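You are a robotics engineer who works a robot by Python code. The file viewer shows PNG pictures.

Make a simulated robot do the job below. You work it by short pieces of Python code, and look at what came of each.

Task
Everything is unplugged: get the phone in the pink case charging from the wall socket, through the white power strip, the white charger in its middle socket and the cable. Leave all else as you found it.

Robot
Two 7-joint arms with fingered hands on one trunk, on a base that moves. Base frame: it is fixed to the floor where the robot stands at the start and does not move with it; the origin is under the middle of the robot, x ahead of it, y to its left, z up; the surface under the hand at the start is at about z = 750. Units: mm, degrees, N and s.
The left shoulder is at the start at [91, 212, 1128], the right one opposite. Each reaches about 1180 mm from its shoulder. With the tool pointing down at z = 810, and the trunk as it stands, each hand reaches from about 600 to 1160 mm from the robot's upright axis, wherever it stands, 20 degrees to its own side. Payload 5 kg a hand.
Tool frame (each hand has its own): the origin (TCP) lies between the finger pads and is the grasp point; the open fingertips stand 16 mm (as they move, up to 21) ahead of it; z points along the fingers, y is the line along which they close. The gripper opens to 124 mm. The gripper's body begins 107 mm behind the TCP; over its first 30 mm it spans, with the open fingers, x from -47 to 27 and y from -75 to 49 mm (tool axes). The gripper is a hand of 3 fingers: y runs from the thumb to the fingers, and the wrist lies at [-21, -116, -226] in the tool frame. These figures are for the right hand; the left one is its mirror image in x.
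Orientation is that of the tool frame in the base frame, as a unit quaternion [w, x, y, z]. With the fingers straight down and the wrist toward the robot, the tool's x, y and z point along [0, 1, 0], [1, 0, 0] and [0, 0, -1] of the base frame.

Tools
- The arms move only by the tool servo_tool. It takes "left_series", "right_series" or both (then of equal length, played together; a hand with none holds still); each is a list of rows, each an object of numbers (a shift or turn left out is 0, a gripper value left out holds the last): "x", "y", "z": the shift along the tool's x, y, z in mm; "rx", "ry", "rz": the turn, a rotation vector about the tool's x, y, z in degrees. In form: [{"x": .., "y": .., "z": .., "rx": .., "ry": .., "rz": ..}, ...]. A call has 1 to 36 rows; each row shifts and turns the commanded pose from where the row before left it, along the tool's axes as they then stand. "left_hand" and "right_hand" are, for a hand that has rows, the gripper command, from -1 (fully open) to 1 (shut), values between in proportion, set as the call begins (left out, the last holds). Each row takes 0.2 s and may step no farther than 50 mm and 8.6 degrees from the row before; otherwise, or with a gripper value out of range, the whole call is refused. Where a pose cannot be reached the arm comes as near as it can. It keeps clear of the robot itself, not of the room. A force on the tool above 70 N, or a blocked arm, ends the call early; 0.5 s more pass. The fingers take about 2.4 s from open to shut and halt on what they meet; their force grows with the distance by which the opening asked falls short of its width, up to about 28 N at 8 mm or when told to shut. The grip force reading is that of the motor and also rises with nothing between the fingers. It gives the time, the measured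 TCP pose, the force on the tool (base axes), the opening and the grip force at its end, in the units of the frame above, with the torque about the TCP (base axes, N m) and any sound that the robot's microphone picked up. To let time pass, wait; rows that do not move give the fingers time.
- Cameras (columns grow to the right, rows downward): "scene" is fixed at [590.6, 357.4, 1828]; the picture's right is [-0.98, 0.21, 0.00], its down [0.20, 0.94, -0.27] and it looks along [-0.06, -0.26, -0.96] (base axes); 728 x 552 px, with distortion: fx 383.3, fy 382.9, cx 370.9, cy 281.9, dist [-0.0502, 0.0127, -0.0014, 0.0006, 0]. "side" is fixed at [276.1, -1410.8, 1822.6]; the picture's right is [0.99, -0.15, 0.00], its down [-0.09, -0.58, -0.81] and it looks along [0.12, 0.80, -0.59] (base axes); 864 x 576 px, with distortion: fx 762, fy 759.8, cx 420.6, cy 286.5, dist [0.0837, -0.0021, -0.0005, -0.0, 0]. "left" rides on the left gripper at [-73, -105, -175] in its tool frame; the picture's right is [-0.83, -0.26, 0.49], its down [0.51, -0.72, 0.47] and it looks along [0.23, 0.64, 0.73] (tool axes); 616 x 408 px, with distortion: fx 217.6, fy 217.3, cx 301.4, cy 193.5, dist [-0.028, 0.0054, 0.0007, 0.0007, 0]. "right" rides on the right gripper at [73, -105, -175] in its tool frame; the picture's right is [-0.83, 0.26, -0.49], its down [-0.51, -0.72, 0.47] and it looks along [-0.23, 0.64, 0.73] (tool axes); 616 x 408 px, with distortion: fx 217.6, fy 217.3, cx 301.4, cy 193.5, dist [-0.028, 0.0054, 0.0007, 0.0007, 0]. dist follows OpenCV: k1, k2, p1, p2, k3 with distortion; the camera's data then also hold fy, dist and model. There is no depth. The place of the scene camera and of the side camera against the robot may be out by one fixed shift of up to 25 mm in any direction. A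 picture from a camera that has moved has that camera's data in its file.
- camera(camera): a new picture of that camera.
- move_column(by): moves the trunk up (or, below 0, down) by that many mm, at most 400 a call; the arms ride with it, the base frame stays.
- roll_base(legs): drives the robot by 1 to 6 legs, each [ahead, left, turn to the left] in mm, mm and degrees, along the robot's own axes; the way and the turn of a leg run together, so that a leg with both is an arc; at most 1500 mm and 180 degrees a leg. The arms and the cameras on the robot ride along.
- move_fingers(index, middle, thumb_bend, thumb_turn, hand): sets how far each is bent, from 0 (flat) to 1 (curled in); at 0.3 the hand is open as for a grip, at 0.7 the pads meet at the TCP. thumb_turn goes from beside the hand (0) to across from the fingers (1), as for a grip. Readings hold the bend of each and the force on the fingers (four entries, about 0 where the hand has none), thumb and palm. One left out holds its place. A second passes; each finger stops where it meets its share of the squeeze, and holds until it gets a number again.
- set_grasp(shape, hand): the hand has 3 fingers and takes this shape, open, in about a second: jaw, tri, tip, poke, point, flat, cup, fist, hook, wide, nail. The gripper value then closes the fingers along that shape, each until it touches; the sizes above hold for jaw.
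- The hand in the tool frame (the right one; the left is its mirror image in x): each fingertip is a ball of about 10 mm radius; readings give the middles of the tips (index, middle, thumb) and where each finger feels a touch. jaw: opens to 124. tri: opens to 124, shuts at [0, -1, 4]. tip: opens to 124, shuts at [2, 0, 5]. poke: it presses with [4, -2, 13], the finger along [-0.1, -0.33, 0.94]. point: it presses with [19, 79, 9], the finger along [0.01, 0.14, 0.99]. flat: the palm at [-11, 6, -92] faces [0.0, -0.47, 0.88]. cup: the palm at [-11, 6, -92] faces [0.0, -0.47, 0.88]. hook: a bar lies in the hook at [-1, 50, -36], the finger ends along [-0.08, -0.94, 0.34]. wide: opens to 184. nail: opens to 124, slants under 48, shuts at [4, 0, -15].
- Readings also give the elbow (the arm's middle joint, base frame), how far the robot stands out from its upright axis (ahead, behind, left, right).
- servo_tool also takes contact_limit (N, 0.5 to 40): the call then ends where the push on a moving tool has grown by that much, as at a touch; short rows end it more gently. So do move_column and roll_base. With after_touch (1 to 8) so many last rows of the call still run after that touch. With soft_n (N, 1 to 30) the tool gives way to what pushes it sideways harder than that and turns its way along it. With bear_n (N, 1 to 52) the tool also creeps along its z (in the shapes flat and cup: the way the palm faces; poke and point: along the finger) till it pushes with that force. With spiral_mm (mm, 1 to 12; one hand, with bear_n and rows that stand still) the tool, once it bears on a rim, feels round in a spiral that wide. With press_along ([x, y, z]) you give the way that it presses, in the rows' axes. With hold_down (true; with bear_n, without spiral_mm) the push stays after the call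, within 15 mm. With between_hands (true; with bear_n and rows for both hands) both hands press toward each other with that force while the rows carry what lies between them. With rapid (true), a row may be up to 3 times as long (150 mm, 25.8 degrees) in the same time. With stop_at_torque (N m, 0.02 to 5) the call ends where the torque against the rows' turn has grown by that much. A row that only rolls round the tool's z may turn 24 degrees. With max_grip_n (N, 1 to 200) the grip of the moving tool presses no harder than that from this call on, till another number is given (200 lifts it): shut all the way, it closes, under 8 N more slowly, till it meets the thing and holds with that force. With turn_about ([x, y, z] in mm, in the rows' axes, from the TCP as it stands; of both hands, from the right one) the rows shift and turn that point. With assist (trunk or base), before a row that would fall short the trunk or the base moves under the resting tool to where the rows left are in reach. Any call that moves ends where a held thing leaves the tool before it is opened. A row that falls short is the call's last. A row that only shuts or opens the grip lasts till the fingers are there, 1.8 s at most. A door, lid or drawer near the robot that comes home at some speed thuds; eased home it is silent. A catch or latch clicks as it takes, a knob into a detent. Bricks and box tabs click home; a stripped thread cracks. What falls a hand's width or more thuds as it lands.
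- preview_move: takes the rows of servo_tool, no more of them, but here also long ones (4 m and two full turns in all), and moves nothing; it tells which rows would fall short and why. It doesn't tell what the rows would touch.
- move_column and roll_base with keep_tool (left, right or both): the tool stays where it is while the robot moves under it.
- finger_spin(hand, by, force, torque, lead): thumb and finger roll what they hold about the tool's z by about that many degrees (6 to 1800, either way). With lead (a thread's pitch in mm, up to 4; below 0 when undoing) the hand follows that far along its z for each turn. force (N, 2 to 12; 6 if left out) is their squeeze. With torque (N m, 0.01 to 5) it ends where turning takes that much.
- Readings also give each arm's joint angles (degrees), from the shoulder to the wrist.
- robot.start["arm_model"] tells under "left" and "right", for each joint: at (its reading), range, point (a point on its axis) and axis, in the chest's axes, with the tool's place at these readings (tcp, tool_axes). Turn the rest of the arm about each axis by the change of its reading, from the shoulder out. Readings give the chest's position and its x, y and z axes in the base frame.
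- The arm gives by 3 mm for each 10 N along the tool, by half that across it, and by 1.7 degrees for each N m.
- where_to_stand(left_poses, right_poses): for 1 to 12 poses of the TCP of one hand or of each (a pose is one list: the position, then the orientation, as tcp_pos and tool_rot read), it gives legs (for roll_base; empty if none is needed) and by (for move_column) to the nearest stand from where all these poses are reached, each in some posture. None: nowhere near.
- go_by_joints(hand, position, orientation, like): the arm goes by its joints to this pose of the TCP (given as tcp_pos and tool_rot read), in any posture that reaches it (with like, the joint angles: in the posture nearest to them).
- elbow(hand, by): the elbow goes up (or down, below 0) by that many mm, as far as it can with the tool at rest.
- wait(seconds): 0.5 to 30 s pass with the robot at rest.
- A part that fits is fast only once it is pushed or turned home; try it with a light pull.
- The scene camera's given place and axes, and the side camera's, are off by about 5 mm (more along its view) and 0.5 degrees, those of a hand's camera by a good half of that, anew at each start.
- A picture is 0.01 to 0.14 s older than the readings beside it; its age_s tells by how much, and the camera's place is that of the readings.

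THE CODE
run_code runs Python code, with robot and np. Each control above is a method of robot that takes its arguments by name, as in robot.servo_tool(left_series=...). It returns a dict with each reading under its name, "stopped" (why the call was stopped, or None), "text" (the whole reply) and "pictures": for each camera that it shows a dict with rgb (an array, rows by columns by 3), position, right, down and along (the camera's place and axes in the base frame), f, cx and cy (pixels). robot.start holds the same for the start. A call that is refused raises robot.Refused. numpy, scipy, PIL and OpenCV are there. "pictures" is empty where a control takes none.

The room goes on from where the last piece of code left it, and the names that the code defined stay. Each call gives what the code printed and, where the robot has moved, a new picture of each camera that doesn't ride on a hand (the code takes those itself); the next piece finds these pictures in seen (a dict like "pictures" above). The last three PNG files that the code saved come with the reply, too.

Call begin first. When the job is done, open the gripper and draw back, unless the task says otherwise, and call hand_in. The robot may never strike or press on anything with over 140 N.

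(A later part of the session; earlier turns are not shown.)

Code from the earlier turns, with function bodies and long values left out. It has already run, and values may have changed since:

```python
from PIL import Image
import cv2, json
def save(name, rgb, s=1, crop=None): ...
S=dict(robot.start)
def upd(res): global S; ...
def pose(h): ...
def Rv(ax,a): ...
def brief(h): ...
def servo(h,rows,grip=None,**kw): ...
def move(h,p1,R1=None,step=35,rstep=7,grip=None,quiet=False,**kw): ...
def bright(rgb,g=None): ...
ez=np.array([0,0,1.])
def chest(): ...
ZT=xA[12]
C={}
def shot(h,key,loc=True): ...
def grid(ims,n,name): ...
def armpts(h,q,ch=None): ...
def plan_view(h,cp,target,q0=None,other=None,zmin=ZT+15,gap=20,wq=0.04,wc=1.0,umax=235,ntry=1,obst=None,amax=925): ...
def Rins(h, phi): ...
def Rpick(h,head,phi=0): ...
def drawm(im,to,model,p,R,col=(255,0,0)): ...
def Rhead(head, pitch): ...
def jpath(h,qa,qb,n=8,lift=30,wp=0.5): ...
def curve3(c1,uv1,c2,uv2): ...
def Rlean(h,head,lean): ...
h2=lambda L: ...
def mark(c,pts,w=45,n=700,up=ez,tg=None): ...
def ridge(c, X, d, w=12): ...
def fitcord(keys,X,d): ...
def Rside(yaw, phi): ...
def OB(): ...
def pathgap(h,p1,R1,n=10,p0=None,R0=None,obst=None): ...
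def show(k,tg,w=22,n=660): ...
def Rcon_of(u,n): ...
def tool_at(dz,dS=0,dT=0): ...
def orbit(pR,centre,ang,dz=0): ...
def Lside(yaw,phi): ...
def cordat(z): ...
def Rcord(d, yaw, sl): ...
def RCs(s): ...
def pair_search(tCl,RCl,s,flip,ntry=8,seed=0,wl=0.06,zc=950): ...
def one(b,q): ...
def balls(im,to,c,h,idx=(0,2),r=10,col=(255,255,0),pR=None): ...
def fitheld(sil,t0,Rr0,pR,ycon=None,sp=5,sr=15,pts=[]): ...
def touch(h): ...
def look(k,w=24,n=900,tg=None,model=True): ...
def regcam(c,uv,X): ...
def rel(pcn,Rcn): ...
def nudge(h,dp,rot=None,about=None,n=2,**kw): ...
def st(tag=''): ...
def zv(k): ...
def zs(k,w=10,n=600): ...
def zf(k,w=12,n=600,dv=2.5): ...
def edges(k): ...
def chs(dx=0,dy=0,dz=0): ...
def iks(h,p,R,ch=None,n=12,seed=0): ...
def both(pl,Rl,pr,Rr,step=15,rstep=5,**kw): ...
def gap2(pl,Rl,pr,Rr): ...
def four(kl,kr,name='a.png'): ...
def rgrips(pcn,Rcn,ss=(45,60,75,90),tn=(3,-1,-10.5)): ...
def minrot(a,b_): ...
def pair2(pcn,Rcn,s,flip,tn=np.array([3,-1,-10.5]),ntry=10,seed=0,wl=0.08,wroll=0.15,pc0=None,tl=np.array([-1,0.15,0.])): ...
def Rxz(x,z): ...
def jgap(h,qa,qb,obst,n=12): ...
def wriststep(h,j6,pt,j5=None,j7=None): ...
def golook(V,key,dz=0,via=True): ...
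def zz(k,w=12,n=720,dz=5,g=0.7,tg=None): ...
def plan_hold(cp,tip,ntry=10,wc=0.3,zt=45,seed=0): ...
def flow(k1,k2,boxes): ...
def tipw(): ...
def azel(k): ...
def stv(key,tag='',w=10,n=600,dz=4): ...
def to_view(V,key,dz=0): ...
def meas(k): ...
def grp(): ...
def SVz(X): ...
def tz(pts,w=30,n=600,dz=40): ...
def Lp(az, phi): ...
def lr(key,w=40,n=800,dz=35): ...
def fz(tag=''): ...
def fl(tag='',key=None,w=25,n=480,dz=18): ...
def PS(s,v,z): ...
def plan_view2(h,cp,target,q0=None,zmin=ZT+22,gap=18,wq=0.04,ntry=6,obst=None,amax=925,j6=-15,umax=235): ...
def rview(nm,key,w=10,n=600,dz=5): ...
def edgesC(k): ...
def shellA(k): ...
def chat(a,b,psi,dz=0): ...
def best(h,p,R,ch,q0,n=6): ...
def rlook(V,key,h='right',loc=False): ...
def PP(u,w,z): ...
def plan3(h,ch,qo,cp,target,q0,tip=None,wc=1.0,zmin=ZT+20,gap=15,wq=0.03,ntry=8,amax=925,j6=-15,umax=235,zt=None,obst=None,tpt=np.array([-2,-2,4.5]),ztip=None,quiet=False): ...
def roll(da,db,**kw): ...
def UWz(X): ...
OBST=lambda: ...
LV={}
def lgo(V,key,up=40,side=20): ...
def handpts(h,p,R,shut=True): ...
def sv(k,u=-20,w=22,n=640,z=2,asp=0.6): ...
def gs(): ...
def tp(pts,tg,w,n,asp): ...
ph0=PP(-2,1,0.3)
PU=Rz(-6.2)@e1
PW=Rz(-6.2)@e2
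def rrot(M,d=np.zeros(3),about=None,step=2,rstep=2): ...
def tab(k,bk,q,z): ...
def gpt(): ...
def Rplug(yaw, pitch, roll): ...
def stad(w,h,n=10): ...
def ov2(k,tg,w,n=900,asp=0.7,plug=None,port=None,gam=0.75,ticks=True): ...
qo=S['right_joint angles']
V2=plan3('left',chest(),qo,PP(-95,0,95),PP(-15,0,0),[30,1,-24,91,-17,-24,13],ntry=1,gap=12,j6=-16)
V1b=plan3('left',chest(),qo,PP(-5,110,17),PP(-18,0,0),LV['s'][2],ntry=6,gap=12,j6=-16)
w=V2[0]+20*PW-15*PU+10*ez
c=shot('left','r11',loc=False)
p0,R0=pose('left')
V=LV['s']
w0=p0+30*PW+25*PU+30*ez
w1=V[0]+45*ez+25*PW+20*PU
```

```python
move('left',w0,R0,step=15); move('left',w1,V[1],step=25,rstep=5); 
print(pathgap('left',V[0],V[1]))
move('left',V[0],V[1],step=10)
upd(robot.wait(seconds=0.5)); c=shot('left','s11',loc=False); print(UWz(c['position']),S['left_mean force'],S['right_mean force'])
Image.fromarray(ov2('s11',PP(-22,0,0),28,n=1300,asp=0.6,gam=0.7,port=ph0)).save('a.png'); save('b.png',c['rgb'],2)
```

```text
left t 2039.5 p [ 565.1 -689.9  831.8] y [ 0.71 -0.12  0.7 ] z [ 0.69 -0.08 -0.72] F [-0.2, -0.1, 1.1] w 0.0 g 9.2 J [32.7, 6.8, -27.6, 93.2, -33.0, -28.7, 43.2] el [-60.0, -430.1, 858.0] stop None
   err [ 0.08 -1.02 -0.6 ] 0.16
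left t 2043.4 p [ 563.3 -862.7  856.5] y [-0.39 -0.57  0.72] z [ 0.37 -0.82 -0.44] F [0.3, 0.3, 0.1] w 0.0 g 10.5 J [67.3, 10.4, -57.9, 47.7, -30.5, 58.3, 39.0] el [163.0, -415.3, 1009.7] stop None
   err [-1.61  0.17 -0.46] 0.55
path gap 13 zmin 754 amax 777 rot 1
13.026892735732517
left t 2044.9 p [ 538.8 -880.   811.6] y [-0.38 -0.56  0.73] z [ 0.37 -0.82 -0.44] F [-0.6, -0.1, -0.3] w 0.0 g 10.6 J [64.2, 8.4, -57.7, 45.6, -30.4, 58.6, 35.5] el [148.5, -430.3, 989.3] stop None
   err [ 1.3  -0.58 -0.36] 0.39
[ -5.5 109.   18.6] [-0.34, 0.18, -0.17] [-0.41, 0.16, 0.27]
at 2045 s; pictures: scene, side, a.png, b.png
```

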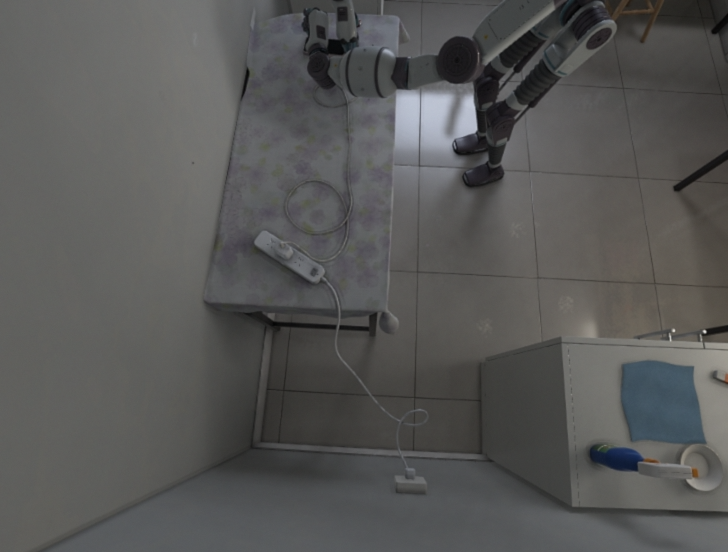

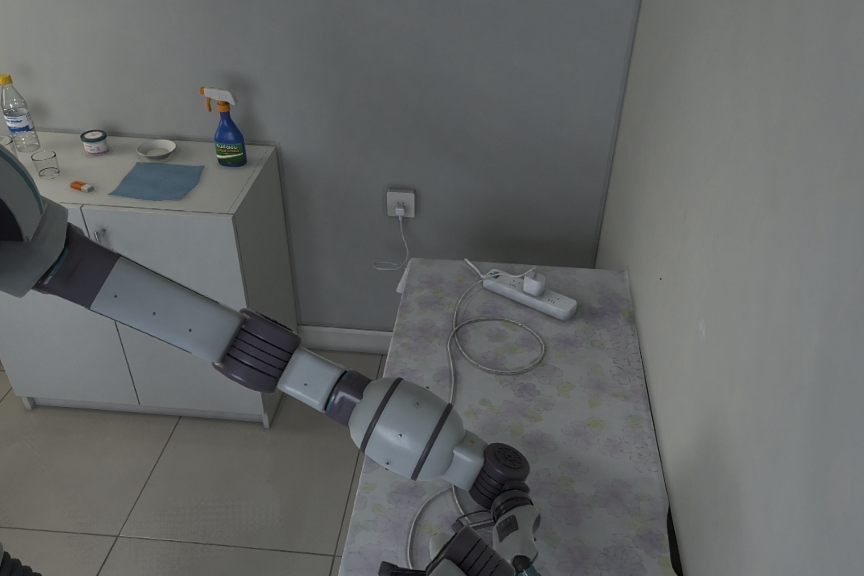

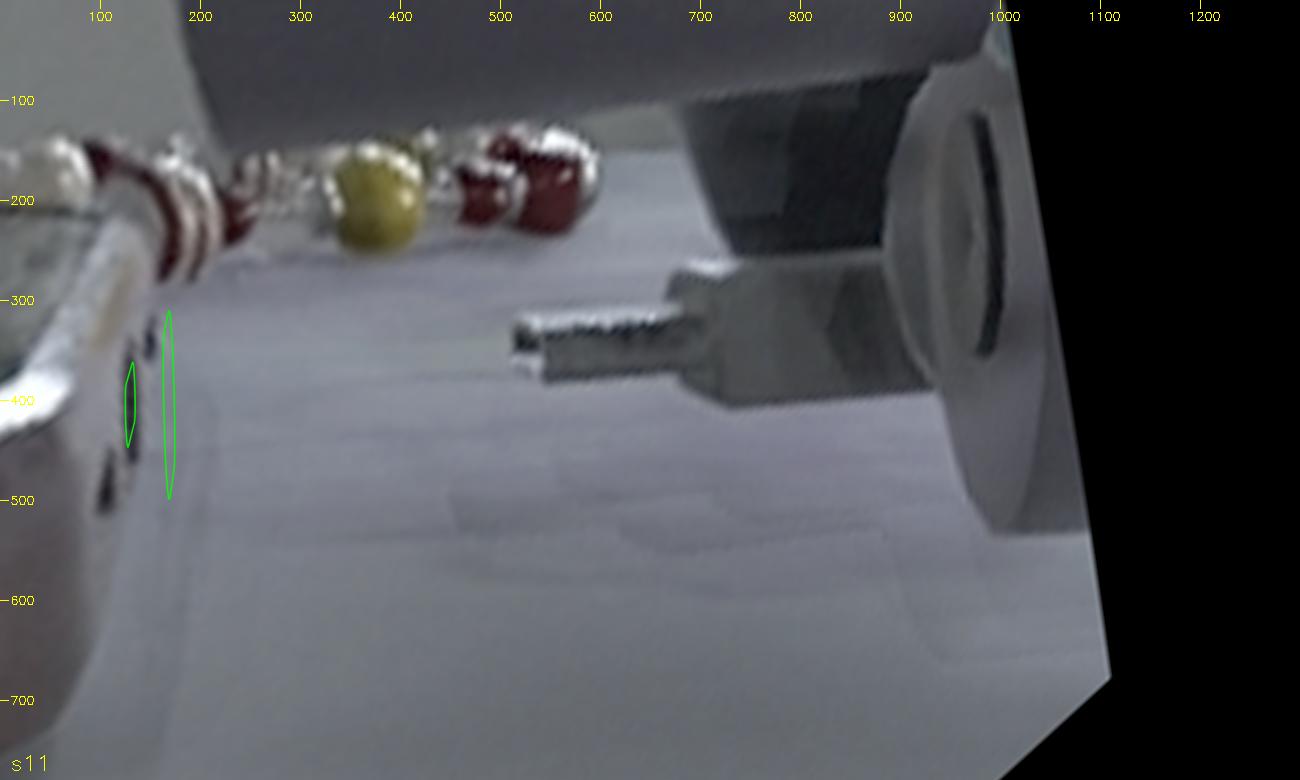

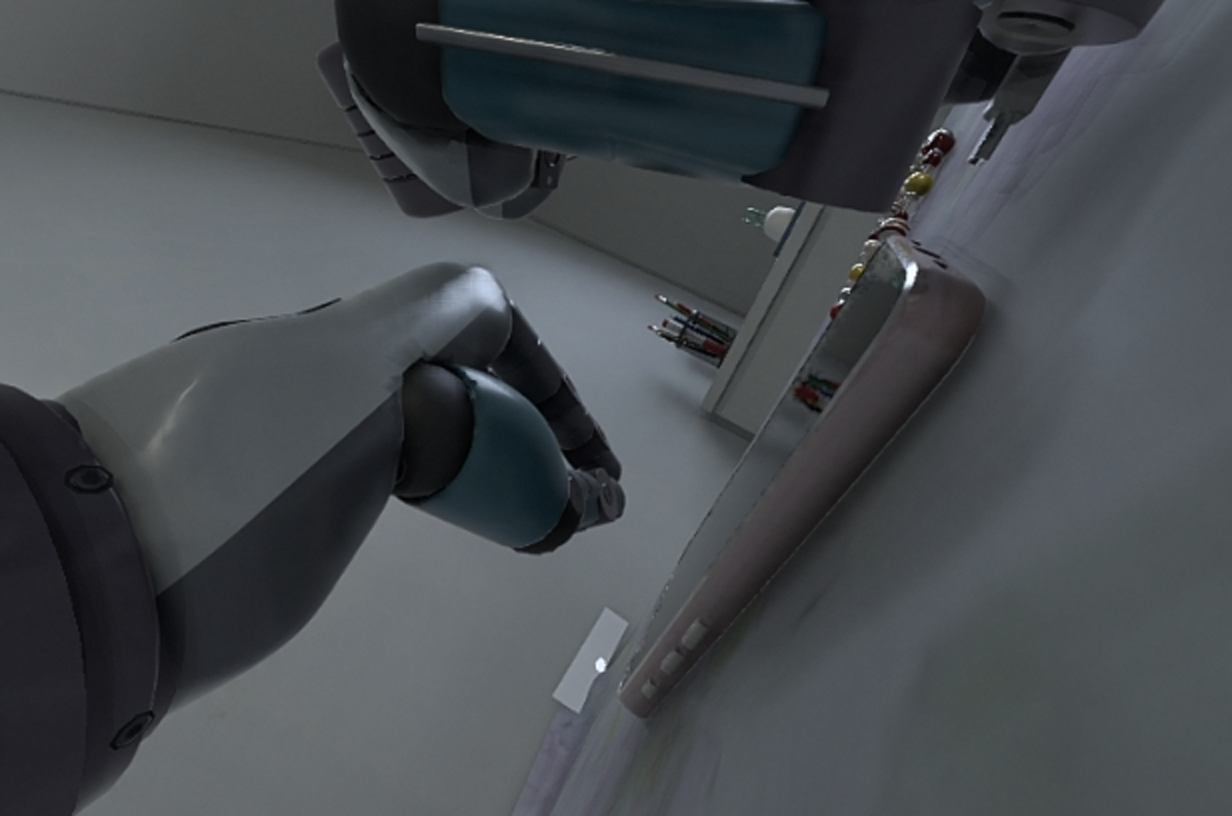

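```python
p,R=pose('right'); TP=R.T@(PP(-16.3,1.2,2.4)-p); print(TP)
def tpt():
    p,R=pose('right'); return p+R@TP
rrot(Rv(ez,-5)@Rv(PW,-3)@Rv(PU,-3),about=tpt()); brief('right'); print(UWz(tpt()))
t=UWz(tpt()); rrot(np.eye(3),(-8-t[0])*PU-t[1]*PW+(0.3-t[2])*ez); upd(robot.wait(seconds=0.5)); print(UWz(tpt()),S['right_mean force'],S['left_mean force']); gs()
c=shot('left','s12',loc=False)
Image.fromarray(ov2('s12',PP(-14,0,0),20,n=1300,asp=0.5,gam=0.7,port=ph0)).save('a.png')
```

```text
[-17.43   0.22  -9.84]
right t 2046.6 p [ 385.6 -777.7  750.8] y [ 0.41  0.89 -0.18] z [-0.18 -0.11 -0.98] F [-0.1, 0.2, -0.4] w 1.5 g 12.9 J [72.0, 41.1, -77.3, 93.4, 75.6, -54.8, -16.5] el [107.8, -1183.3, 1089.2] stop None
[-15.6   2.    2. ]
[-8.2 -0.9 -0.6] [-0.29, 0.24, 0.07] [0.06, -0.52, -0.24]
  grip 13.4 12.3 12.9 [6.9, 9.7, -14.7] [2.6, -13.3, -16.3] ['right_touch: [[5.1, 2.9, -9.0], -, [3.8, -6.6, -7.6]]']
at 2049 s; pictures: scene, side, a.png
```

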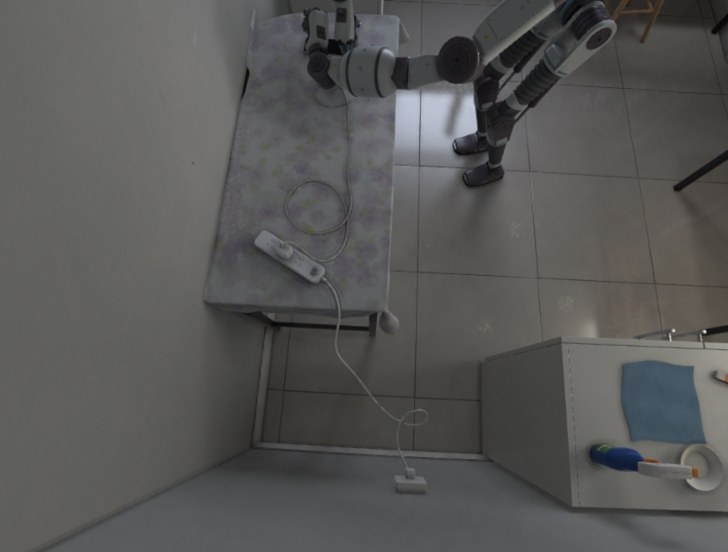

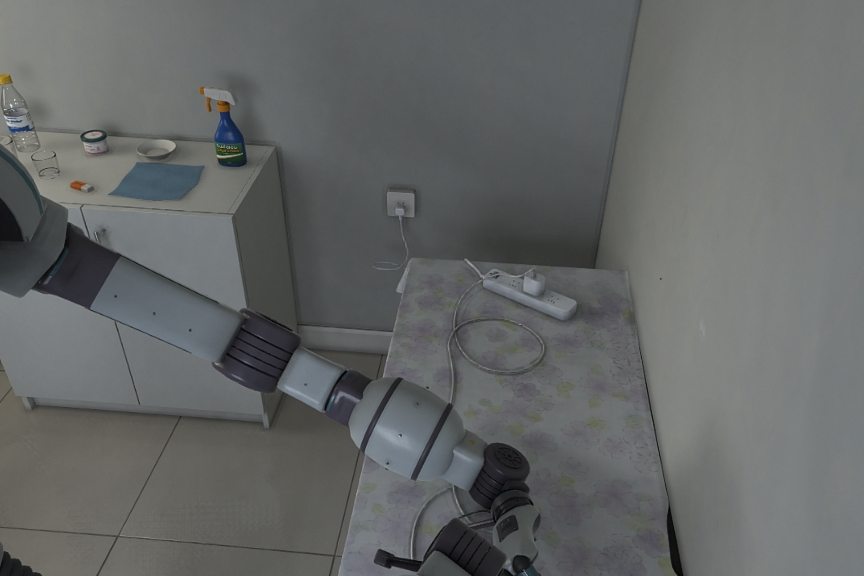

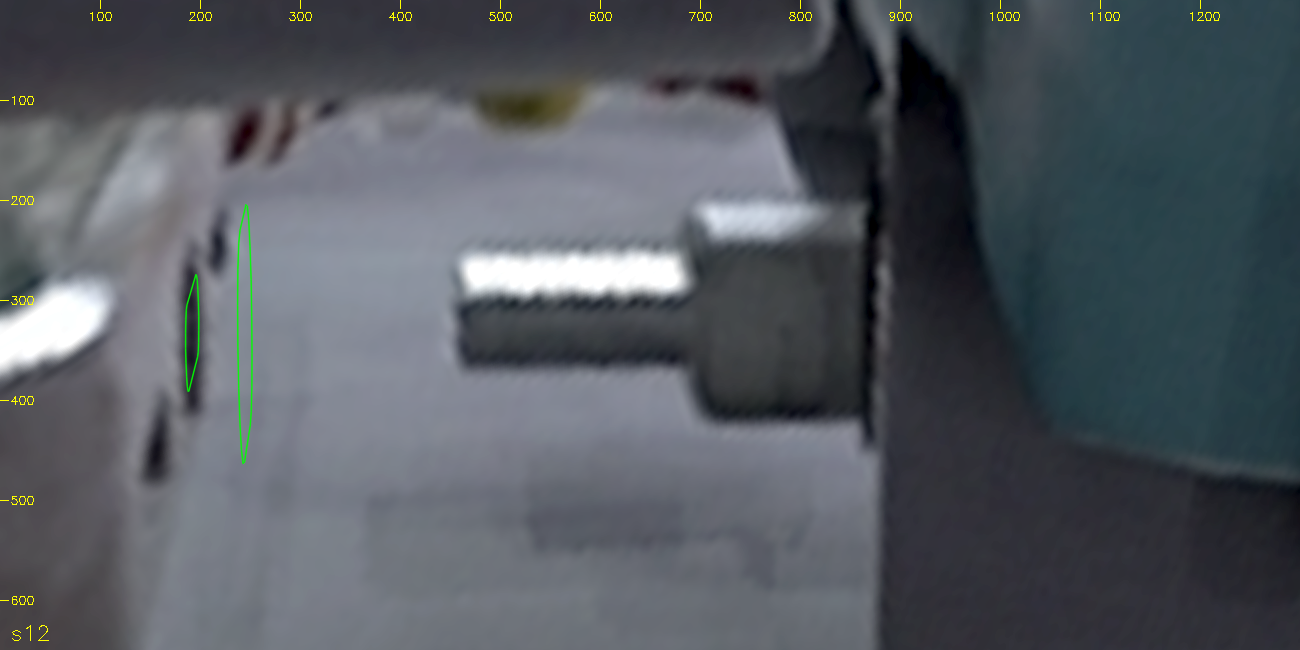

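```python
qo=S['right_joint angles']; ch=chest()
print(S['left_fingertips'],S['left_shape'],S['left_bend'])
opts={}
for nm,cp in [('side',PP(-5,140,25)),('sidehi',PP(0,110,90)),('top',PP(20,40,160)),('rside',PP(0,-130,60))]:
    print(nm)
    opts[nm]=plan3('left',ch,qo,cp,PP(-3,0,0),S['left_joint angles'],tip=PP(160,0,4.5),wc=0.3,ntry=8,gap=12,j6=120,zmin=ZT+10)
```

```text
[[-4.0, 6.7, 5.2], [12.0, -2.9, -70.7], [0.3, -8.2, 2.8]] tip [0.7, 1.0, 0.7, 1.0]
side
   cost 0 cam [ -5. 140.  25.] tcp [159.   1.  10.] z [ 0.6  -0.46 -0.65] y [-0.   -0.81  0.58] q [ 68.  12. -65.  47. -37.  47.  45.] gap 33 uv [426.  73.]
sidehi
   cost 3 cam [ -4. 113.  92.] tcp [160.   1.  10.] z [ 0.41 -0.32 -0.86] y [ 0.27 -0.85  0.45] q [ 78.  14. -84.  54. -40.  33.  75.] gap 35 uv [507. 150.]
top
   cost 8 cam [ 20.  44. 165.] tcp [161.  -3.   9.] z [ 0.32  0.28 -0.9 ] y [ 0.14 -0.96 -0.25] q [  86.    6.  -89.   57. -101.   48.  118.] gap 12 uv [487. 132.]
rside
   cost 2184 cam [-26.  80.  91.] tcp [158.   4.   9.] z [ 0.38 -0.55 -0.74] y [ 0.69 -0.35  0.63] q [ 65.  16. -68.  58. -34.  23.  93.] gap 9 uv [533. 348.]
at 2049 s; pictures: none, as the robot has not moved
```

```python
def rstep(du=0,dw=0,dz=0,n=None,**kw):
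    d=du*PU+dw*PW+dz*ez; p,R=pose('right'); n=n or max(1,int(np.ceil(np.linalg.norm(d)/1.5)))
    v=R.T@d/n; servo('right',[dict(x=float(v[0]),y=float(v[1]),z=float(v[2]))]*n,**kw); st=S['stopped']
    upd(robot.wait(seconds=0.6)); F=np.array(S['right_mean force']); print('tip',UWz(tpt()),'F',(np.stack([PU,PW,ez])@F).round(2),st)
rstep(6.5,0,-0.6)
c=shot('left','s13',loc=False)
Image.fromarray(ov2('s13',PP(-5,0,0),12,n=1200,asp=0.7,gam=0.7)).save('a.png')
```

```text
tip [-1.4 -1.1 -0.2] F [0.29 0.31 0.13] None
at 2050 s; pictures: scene, side, a.png
```

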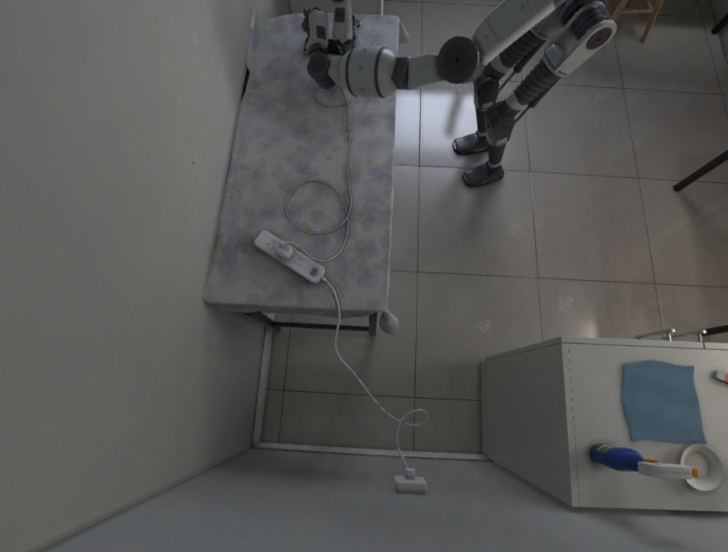

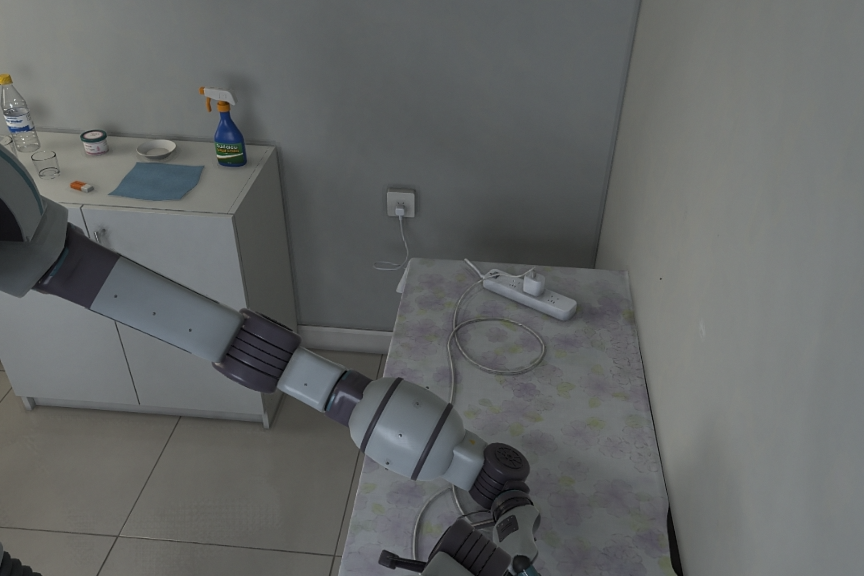

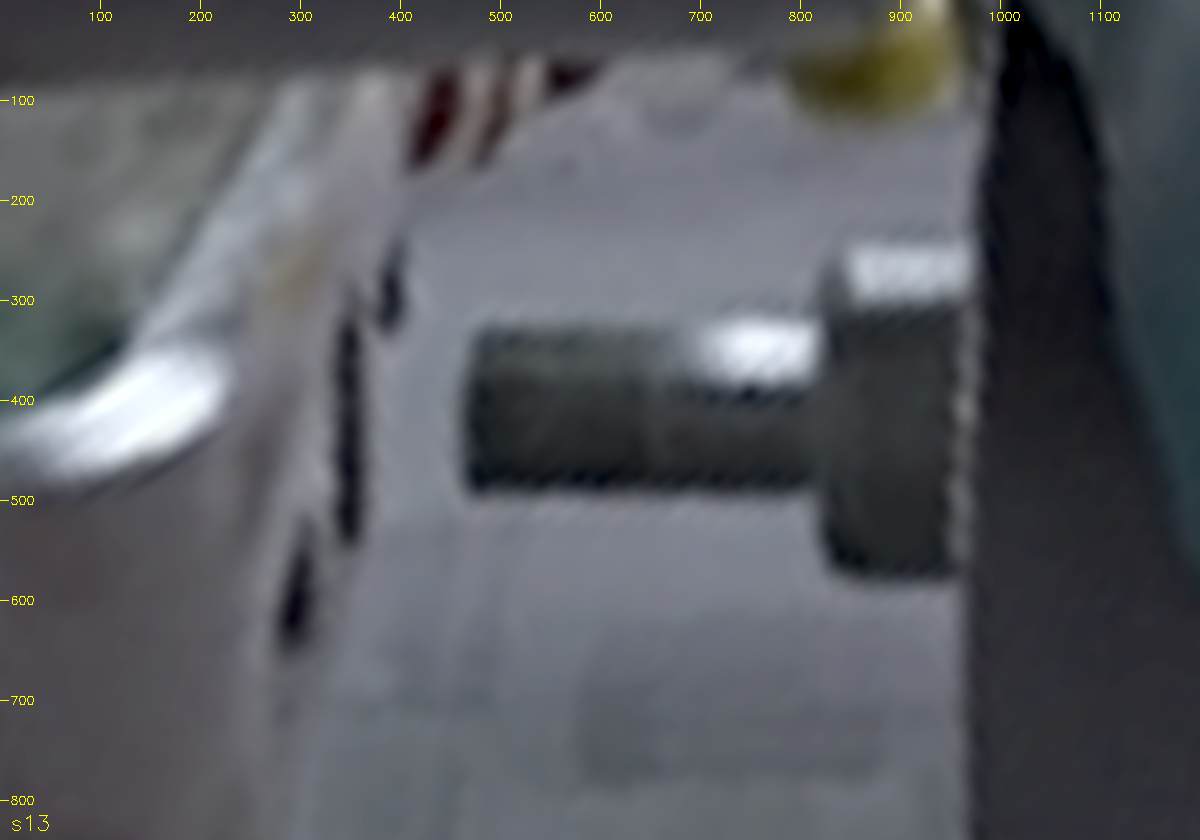

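```python
rstep(2.0,0,-1.0)
c=shot('left','s14',loc=False)
Image.fromarray(ov2('s14',PP(-5,0,0),12,n=1200,asp=0.7,gam=0.7)).save('a.png')
```

```text
tip [-0.5 -0.7 -1.4] F [-0.81  0.09 -0.32] None
at 2052 s; pictures: scene, side, a.png
```

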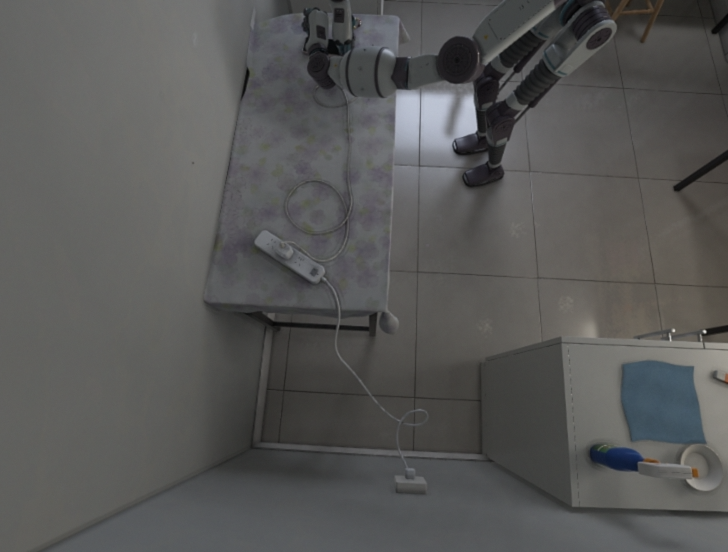

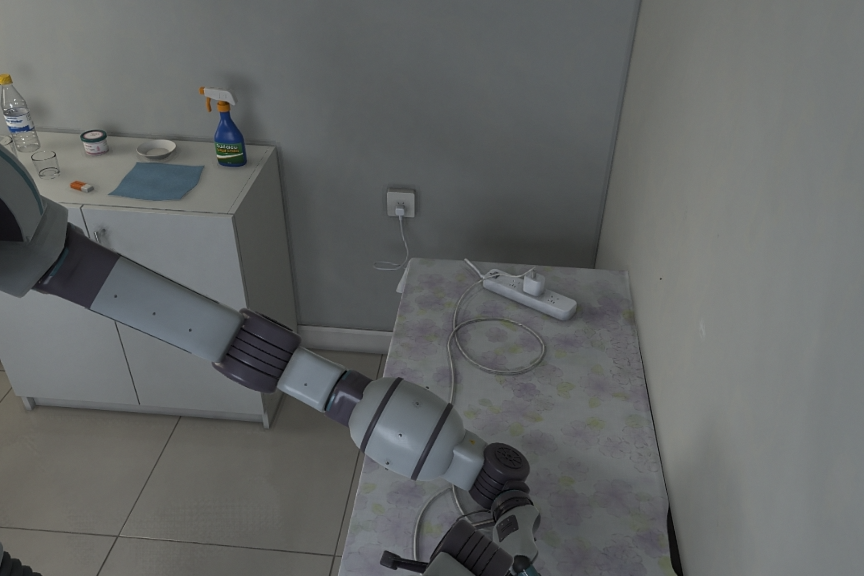

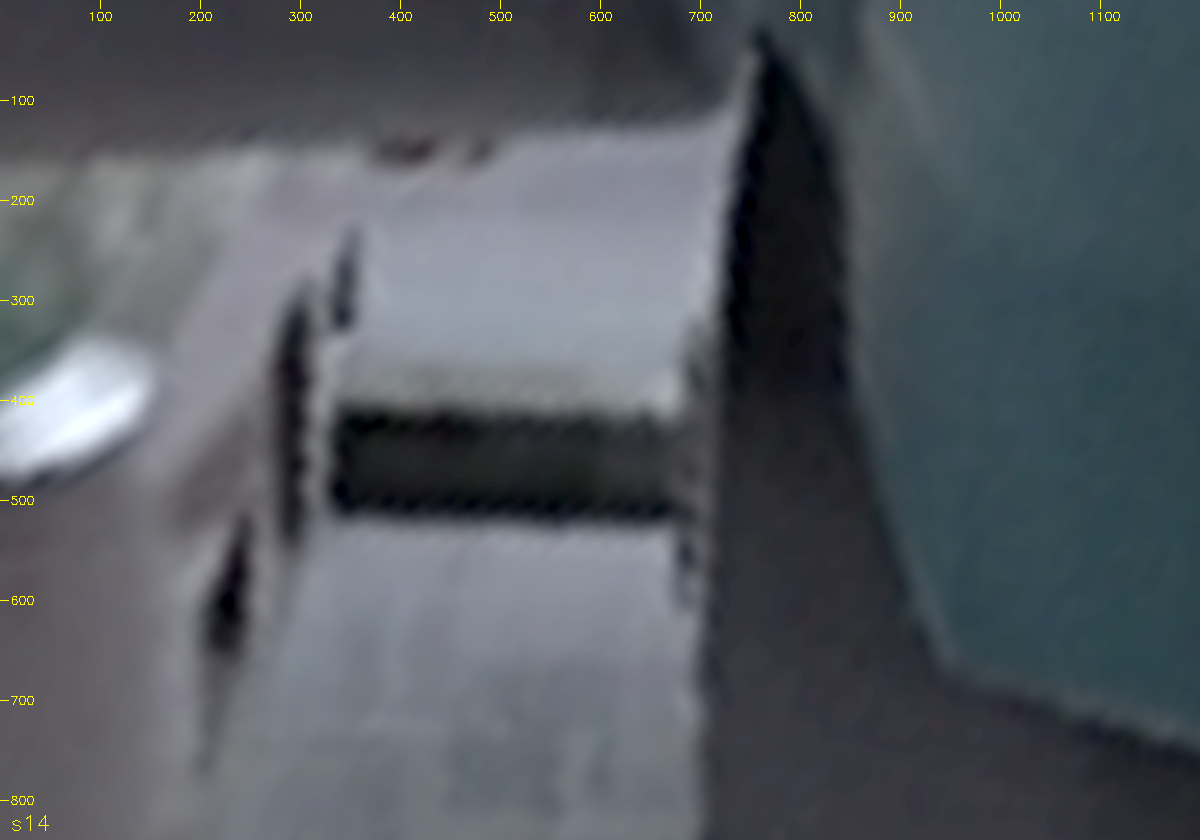

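```python
print(UWz(C['s13']['position']),UWz(C['s14']['position']),UWz(C['s12']['position'])); gs(); print(S['right_finger forces'])
a=C['s13']['rgb']; b=C['s14']['rgb']
crop=lambda im: cv2.resize(bright(im[40:200,400:560]),None,fx=5,fy=5,interpolation=cv2.INTER_CUBIC)
ga=crop(a).mean(2).astype(np.uint8); gb=crop(b).mean(2).astype(np.uint8)
grid([crop(b),np.dstack([ga,gb,gb])],2,'a.png')
```

```text
[ -5.4 109.2  18.6] [ -5.4 109.2  18.7] [ -5.4 109.2  18.7]
  grip 15.0 13.0 13.0 [6.3, 10.4, -14.3] [2.6, -13.3, -16.3] ['right_touch: [[2.9, 4.0, -9.0], -, [3.9, -5.8, -7.3]]']
[15.0, 0.1, 0.0, 0.0, 13.0, 0.0]
at 2052 s; pictures: a.png
```

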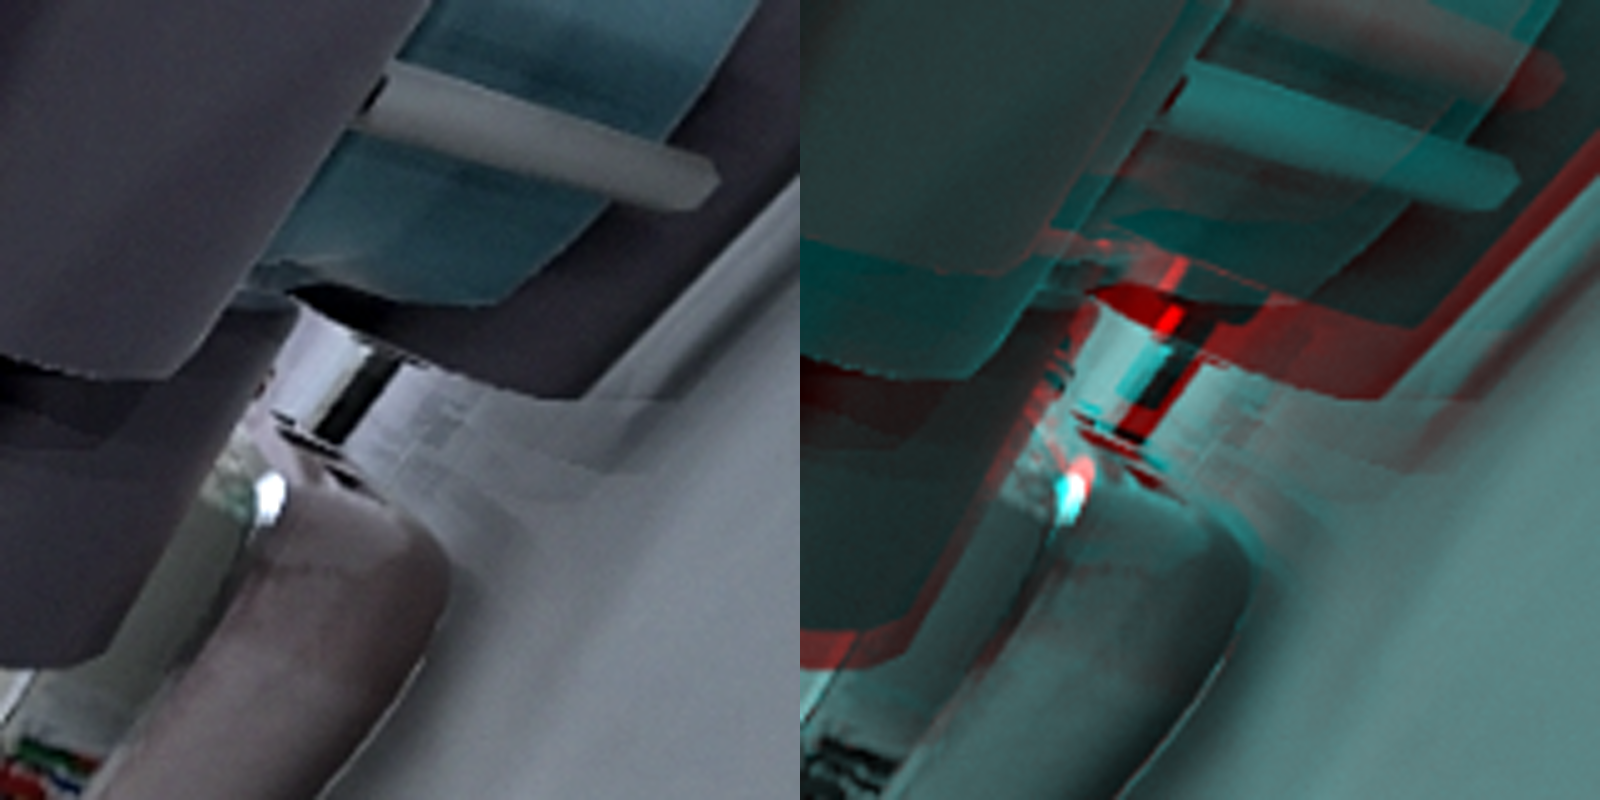

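```python
ph00=ph0.copy(); ph0=ph0+1.1*PU
qo=S['right_joint angles']
V2=plan3('left',chest(),qo,PP(-100,8,80),PP(-8,0,0),[30,4,-27,93,-40,-26,45],ntry=1,gap=13,j6=-16)
p0,R0=pose('left')
w1=p0+45*ez+25*PW+20*PU; w0=V2[0]+35*PW+10*PU+30*ez
print(pathgap('left',w1,R0),pathgap('left',w0,V2[1],p0=w1,R0=R0),pathgap('left',V2[0],V2[1],p0=w0,R0=V2[1]))
```

```text
cost 11 cam [-103.    8.   81.] tcp [ 77. 121.  47.] z [ 0.69  0.23 -0.69] y [0.71 0.   0.71] q [ 30.   8. -31.  93. -44. -27.  46.] gap 13 uv [516. 271.]
path gap 2 zmin 754 amax 780 rot 0
path gap 25 zmin 799 amax 780 rot 81
path gap 13 zmin 781 amax 723 rot 0
2.3735678997455665 24.8963878177901 12.724443671905313
at 2052 s; pictures: none, as the robot has not moved
```

```python
pa=p0+20*PU+12*PW+8*ez
print(pathgap('left',pa,R0,p0=pa,R0=R0), pathgap('left',p0+.3*(pa-p0),R0,p0=p0+.3*(pa-p0),R0=R0))
move('left',pa,R0,step=8,quiet=True); move('left',w1,R0,step=15,quiet=True); move('left',w0,V2[1],step=25,rstep=5); move('left',V2[0],V2[1],step=10)
LV['r']=V2
upd(robot.wait(seconds=0.5)); c=shot('left','r14',loc=False); print(UWz(c['position']),S['left_mean force'],S['right_mean force'])
Image.fromarray(ov2('r14',PP(-4,0,0),12,n=1200,asp=0.8,gam=0.7)).save('a.png'); save('b.png',c['rgb'],2)
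```

```text
path gap 26 zmin 762 amax 779 rot 0
path gap 10 zmin 757 amax 764 rot 0
26.291289185915062 9.602632780907783
left t 2058.1 p [ 552.2 -676.6  834.2] y [ 0.66 -0.24  0.71] z [ 0.73 -0.02 -0.69] F [0.8, -0.6, -0.1] w 0.0 g 10.2 J [32.1, 10.3, -29.7, 95.2, -35.3, -28.0, 40.8] el [-66.3, -404.7, 860.6] stop None
   err [-1.66 -1.58  0.91] 0.28
left t 2059.6 p [ 532.9 -702.2  800.8] y [ 0.66 -0.24  0.71] z [ 0.73 -0.02 -0.69] F [-0.1, 0.0, -0.1] w 0.0 g 9.5 J [28.6, 5.6, -28.1, 93.0, -42.6, -24.8, 42.3] el [-93.4, -444.4, 849.2] stop None
   err [ 0.51  2.22 -2.49] 0.25
[-102.     8.5   79.3] [-0.26, -0.15, -0.08] [-0.13, 0.37, 1.73]
at 2060 s; pictures: scene, side, a.png, b.png
```

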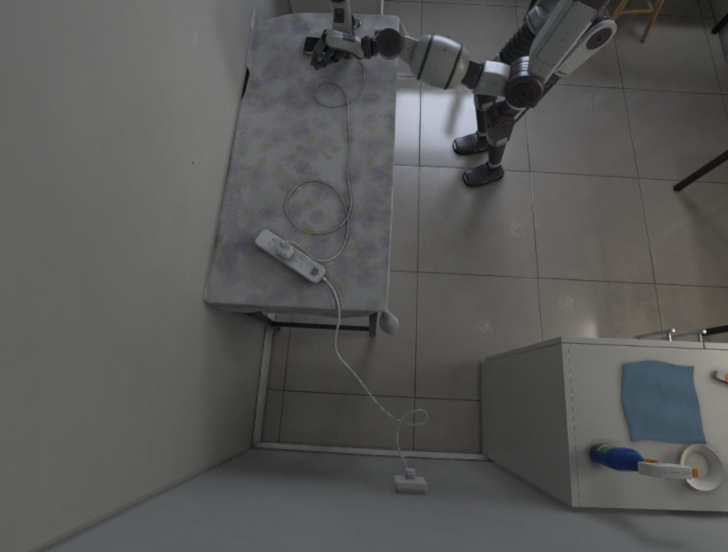

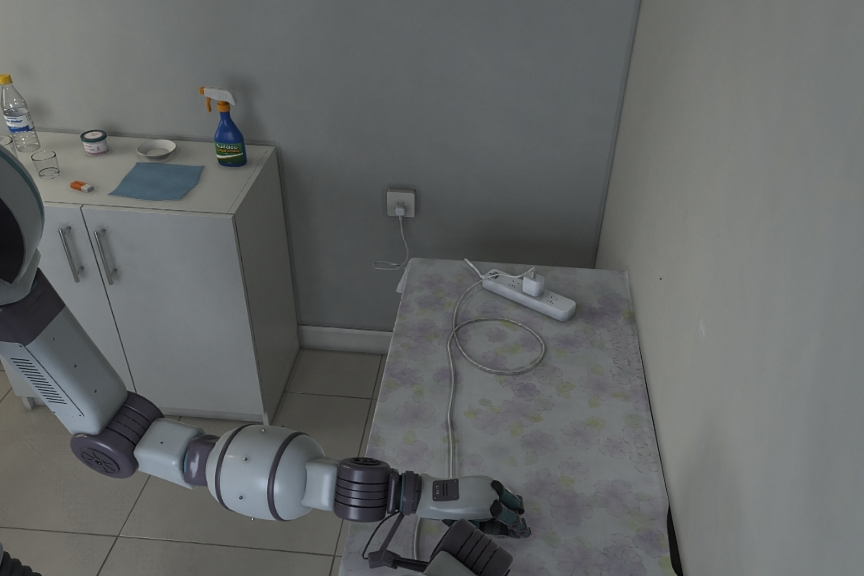

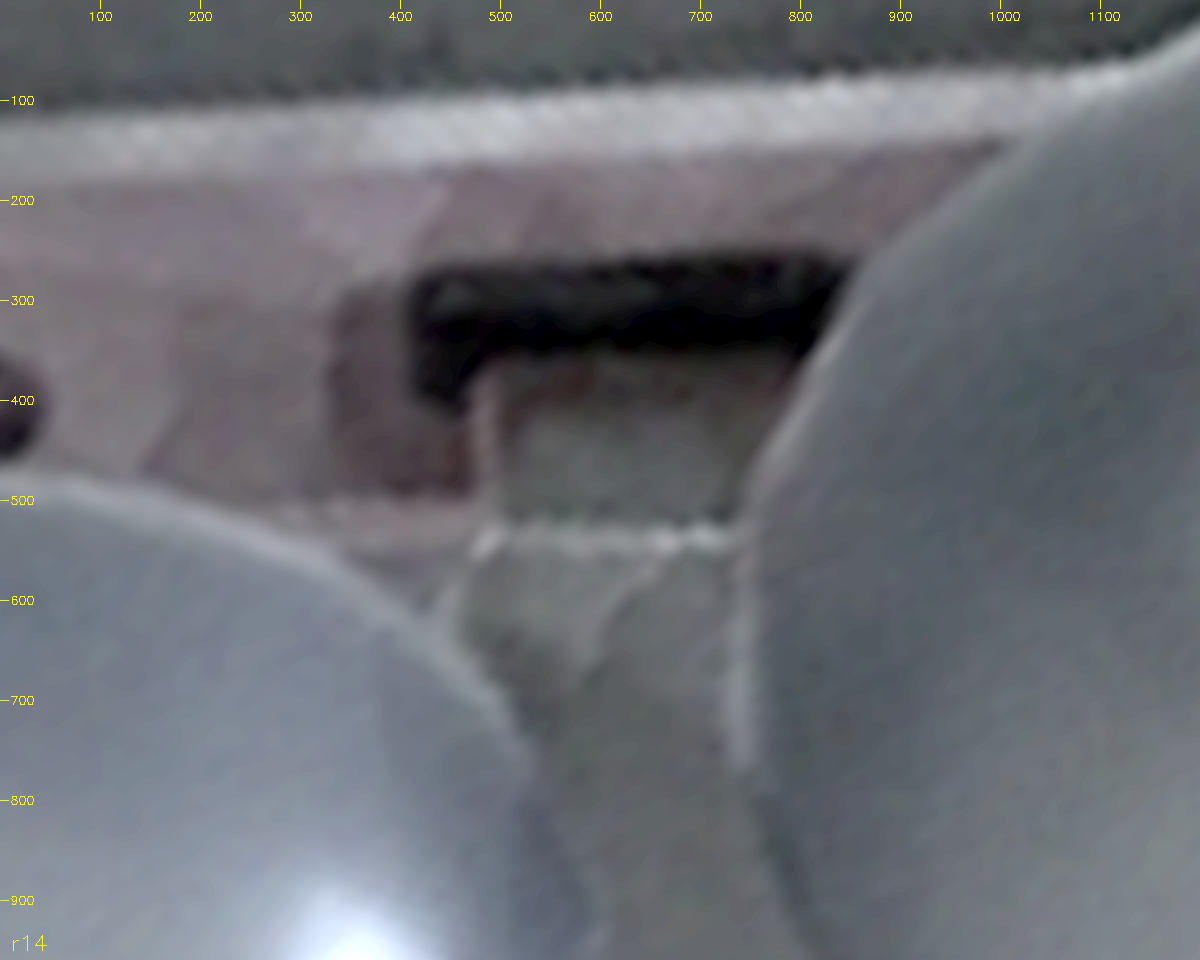

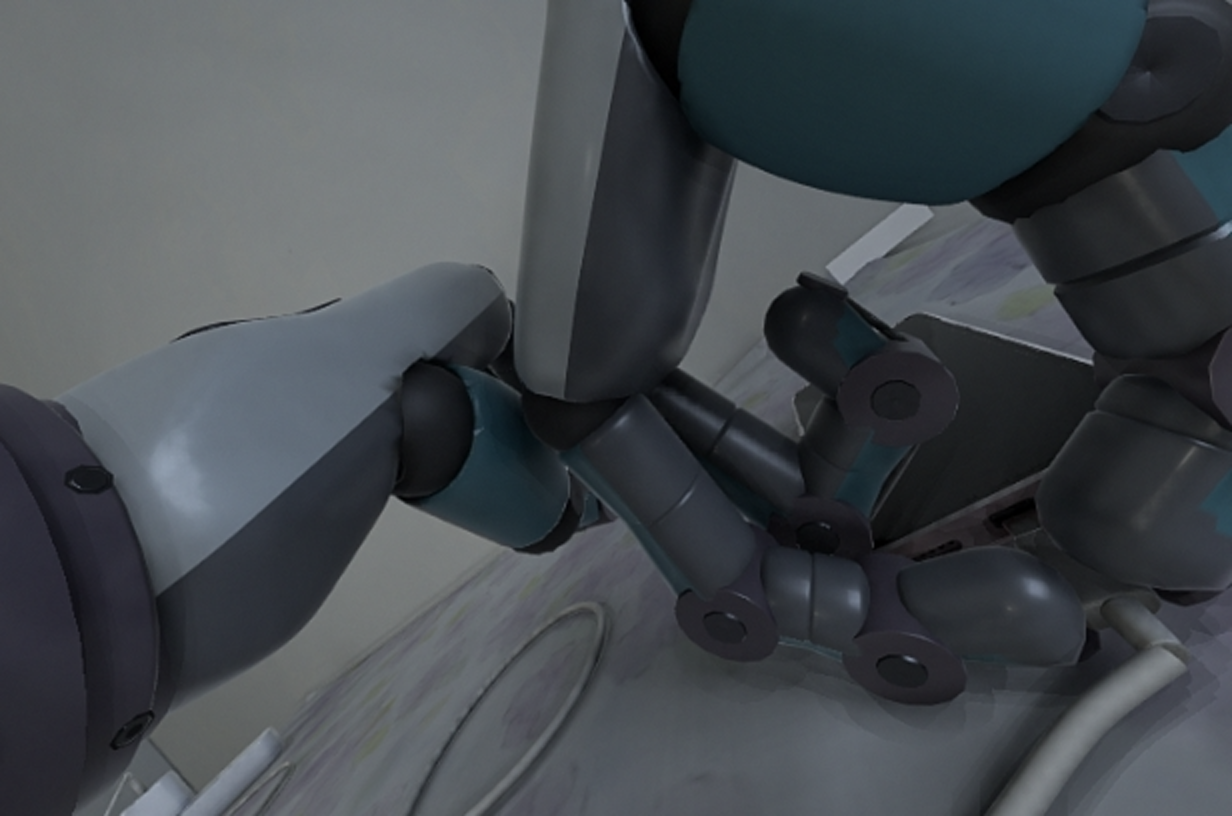

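```python
upd(robot.wait(seconds=1.5)); gs(); print(S['right_finger forces'],S['right_mean force'],S['right_moment'],S['left_mean force'],UWz(tpt()))
print(S['text'][:2500])
```

```text
grip 15.7 13.8 13.0 [6.3, 10.4, -14.3] [2.6, -13.3, -16.3] ['right_touch: [[2.3, 3.4, -8.7], -, [3.8, -6.3, -6.7]]']
[15.7, 0.0, 0.0, 0.0, 13.8, 0.0] [-0.33, 0.17, 1.76] [0.05, -0.02, -0.03] [-0.06, 0.13, -0.12] [-1.5 -0.9 -1.6]
clock: 2061.6
left_tcp_pos: [533.3, -702.1, 800.8]
left_tool_rot: [0.251, 0.725, 0.564, 0.306]
left_ft_force: [0.8, -0.4, -1.3]
left_mean force: [-0.06, 0.13, -0.12]
left_moment: [0.0, 0.02, -0.03]
left_width: 0.0
left_gripper_force: 9.7
left_shape: tip
left_bend: [0.7, 1.0, 0.7, 1.0]
left_finger forces: [0.0, 0.1, 0.1, 0.0, 0.0, 0.0]
left_fingertips: [[-4.0, 6.7, 5.2], [12.0, -2.9, -70.7], [0.3, -8.2, 2.8]]
left_joint angles: [28.6, 5.6, -28.1, 93.0, -42.5, -24.8, 42.3]
left_elbow: [-94.8, -444.3, 847.5]
right_tcp_pos: [398.9, -785.8, 747.2]
right_tool_rot: [-0.077, 0.217, 0.97, -0.077]
right_ft_force: [-1.0, 0.3, 1.8]
right_mean force: [-0.33, 0.17, 1.76]
right_moment: [0.05, -0.02, -0.03]
right_width: 1.0
right_gripper_force: 13.0
right_shape: nail
right_bend: [0.75, 1.0, 0.51, 1.0]
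right_finger forces: [15.7, 0.0, 0.0, 0.0, 13.8, 0.0]
right_fingertips: [[6.3, 10.4, -14.3], [-12.3, -3.4, -71.5], [2.6, -13.3, -16.3]]
right_touch: [[2.3, 3.4, -8.7], -, [3.8, -6.3, -6.7]]
right_joint angles: [72.3, 40.5, -76.8, 90.8, 76.9, -55.3, -18.8]
right_elbow: [111.5, -1181.2, 1086.8]
trunk travel left (down, up): [-501.0, 63.0]
robot x, y, heading: [-253.2, -682.2, -0.1]
stands out: [805.0, 260.0, 320.0, 585.0]
chest position: [-221.5, -683.8, 1321.0]
chest axes: [[0.9433, -0.002, -0.332], [0.0021, 1.0, 0.0], [0.332, -0.0007, 0.9433]]
at 2062 s; pictures: scene, side
```

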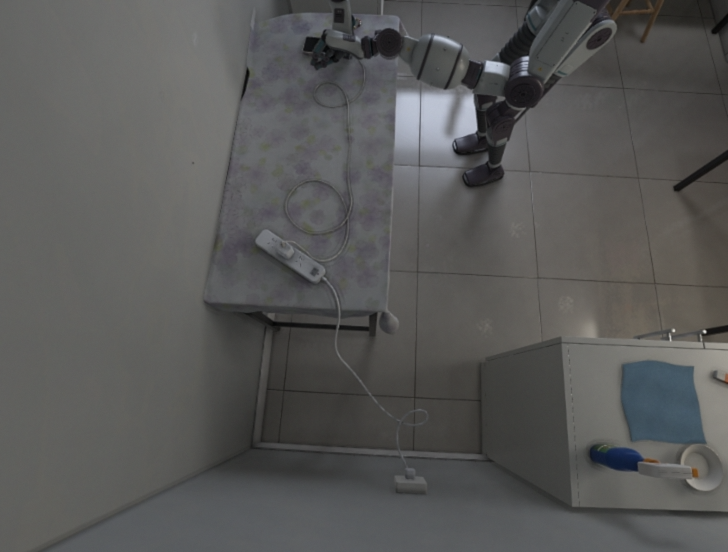

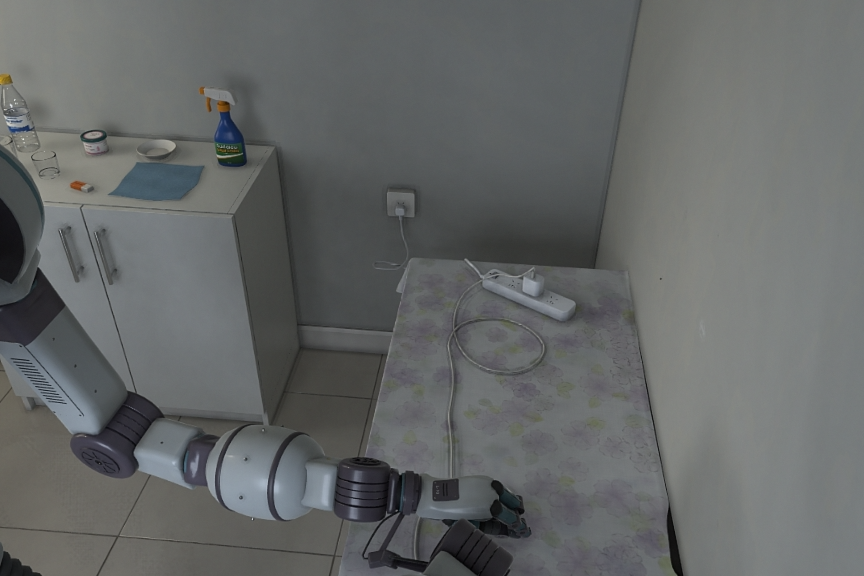

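```python
rstep(-0.3,0.8,0.2)
c=shot('left','r15',loc=False); gs()
Image.fromarray(ov2('r15',PP(-4,0,0),12,n=1200,asp=0.6,gam=0.6)).save('a.png')
```

```text
tip [-1.5 -0.9 -1.4] F [0.26 0.08 0.39] None
  grip 15.6 13.3 12.9 [6.3, 10.4, -14.3] [2.6, -13.3, -16.3] ['right_touch: [[2.7, 3.4, -8.8], -, [4.1, -6.1, -7.0]]']
at 2062 s; pictures: scene, side, a.png
```

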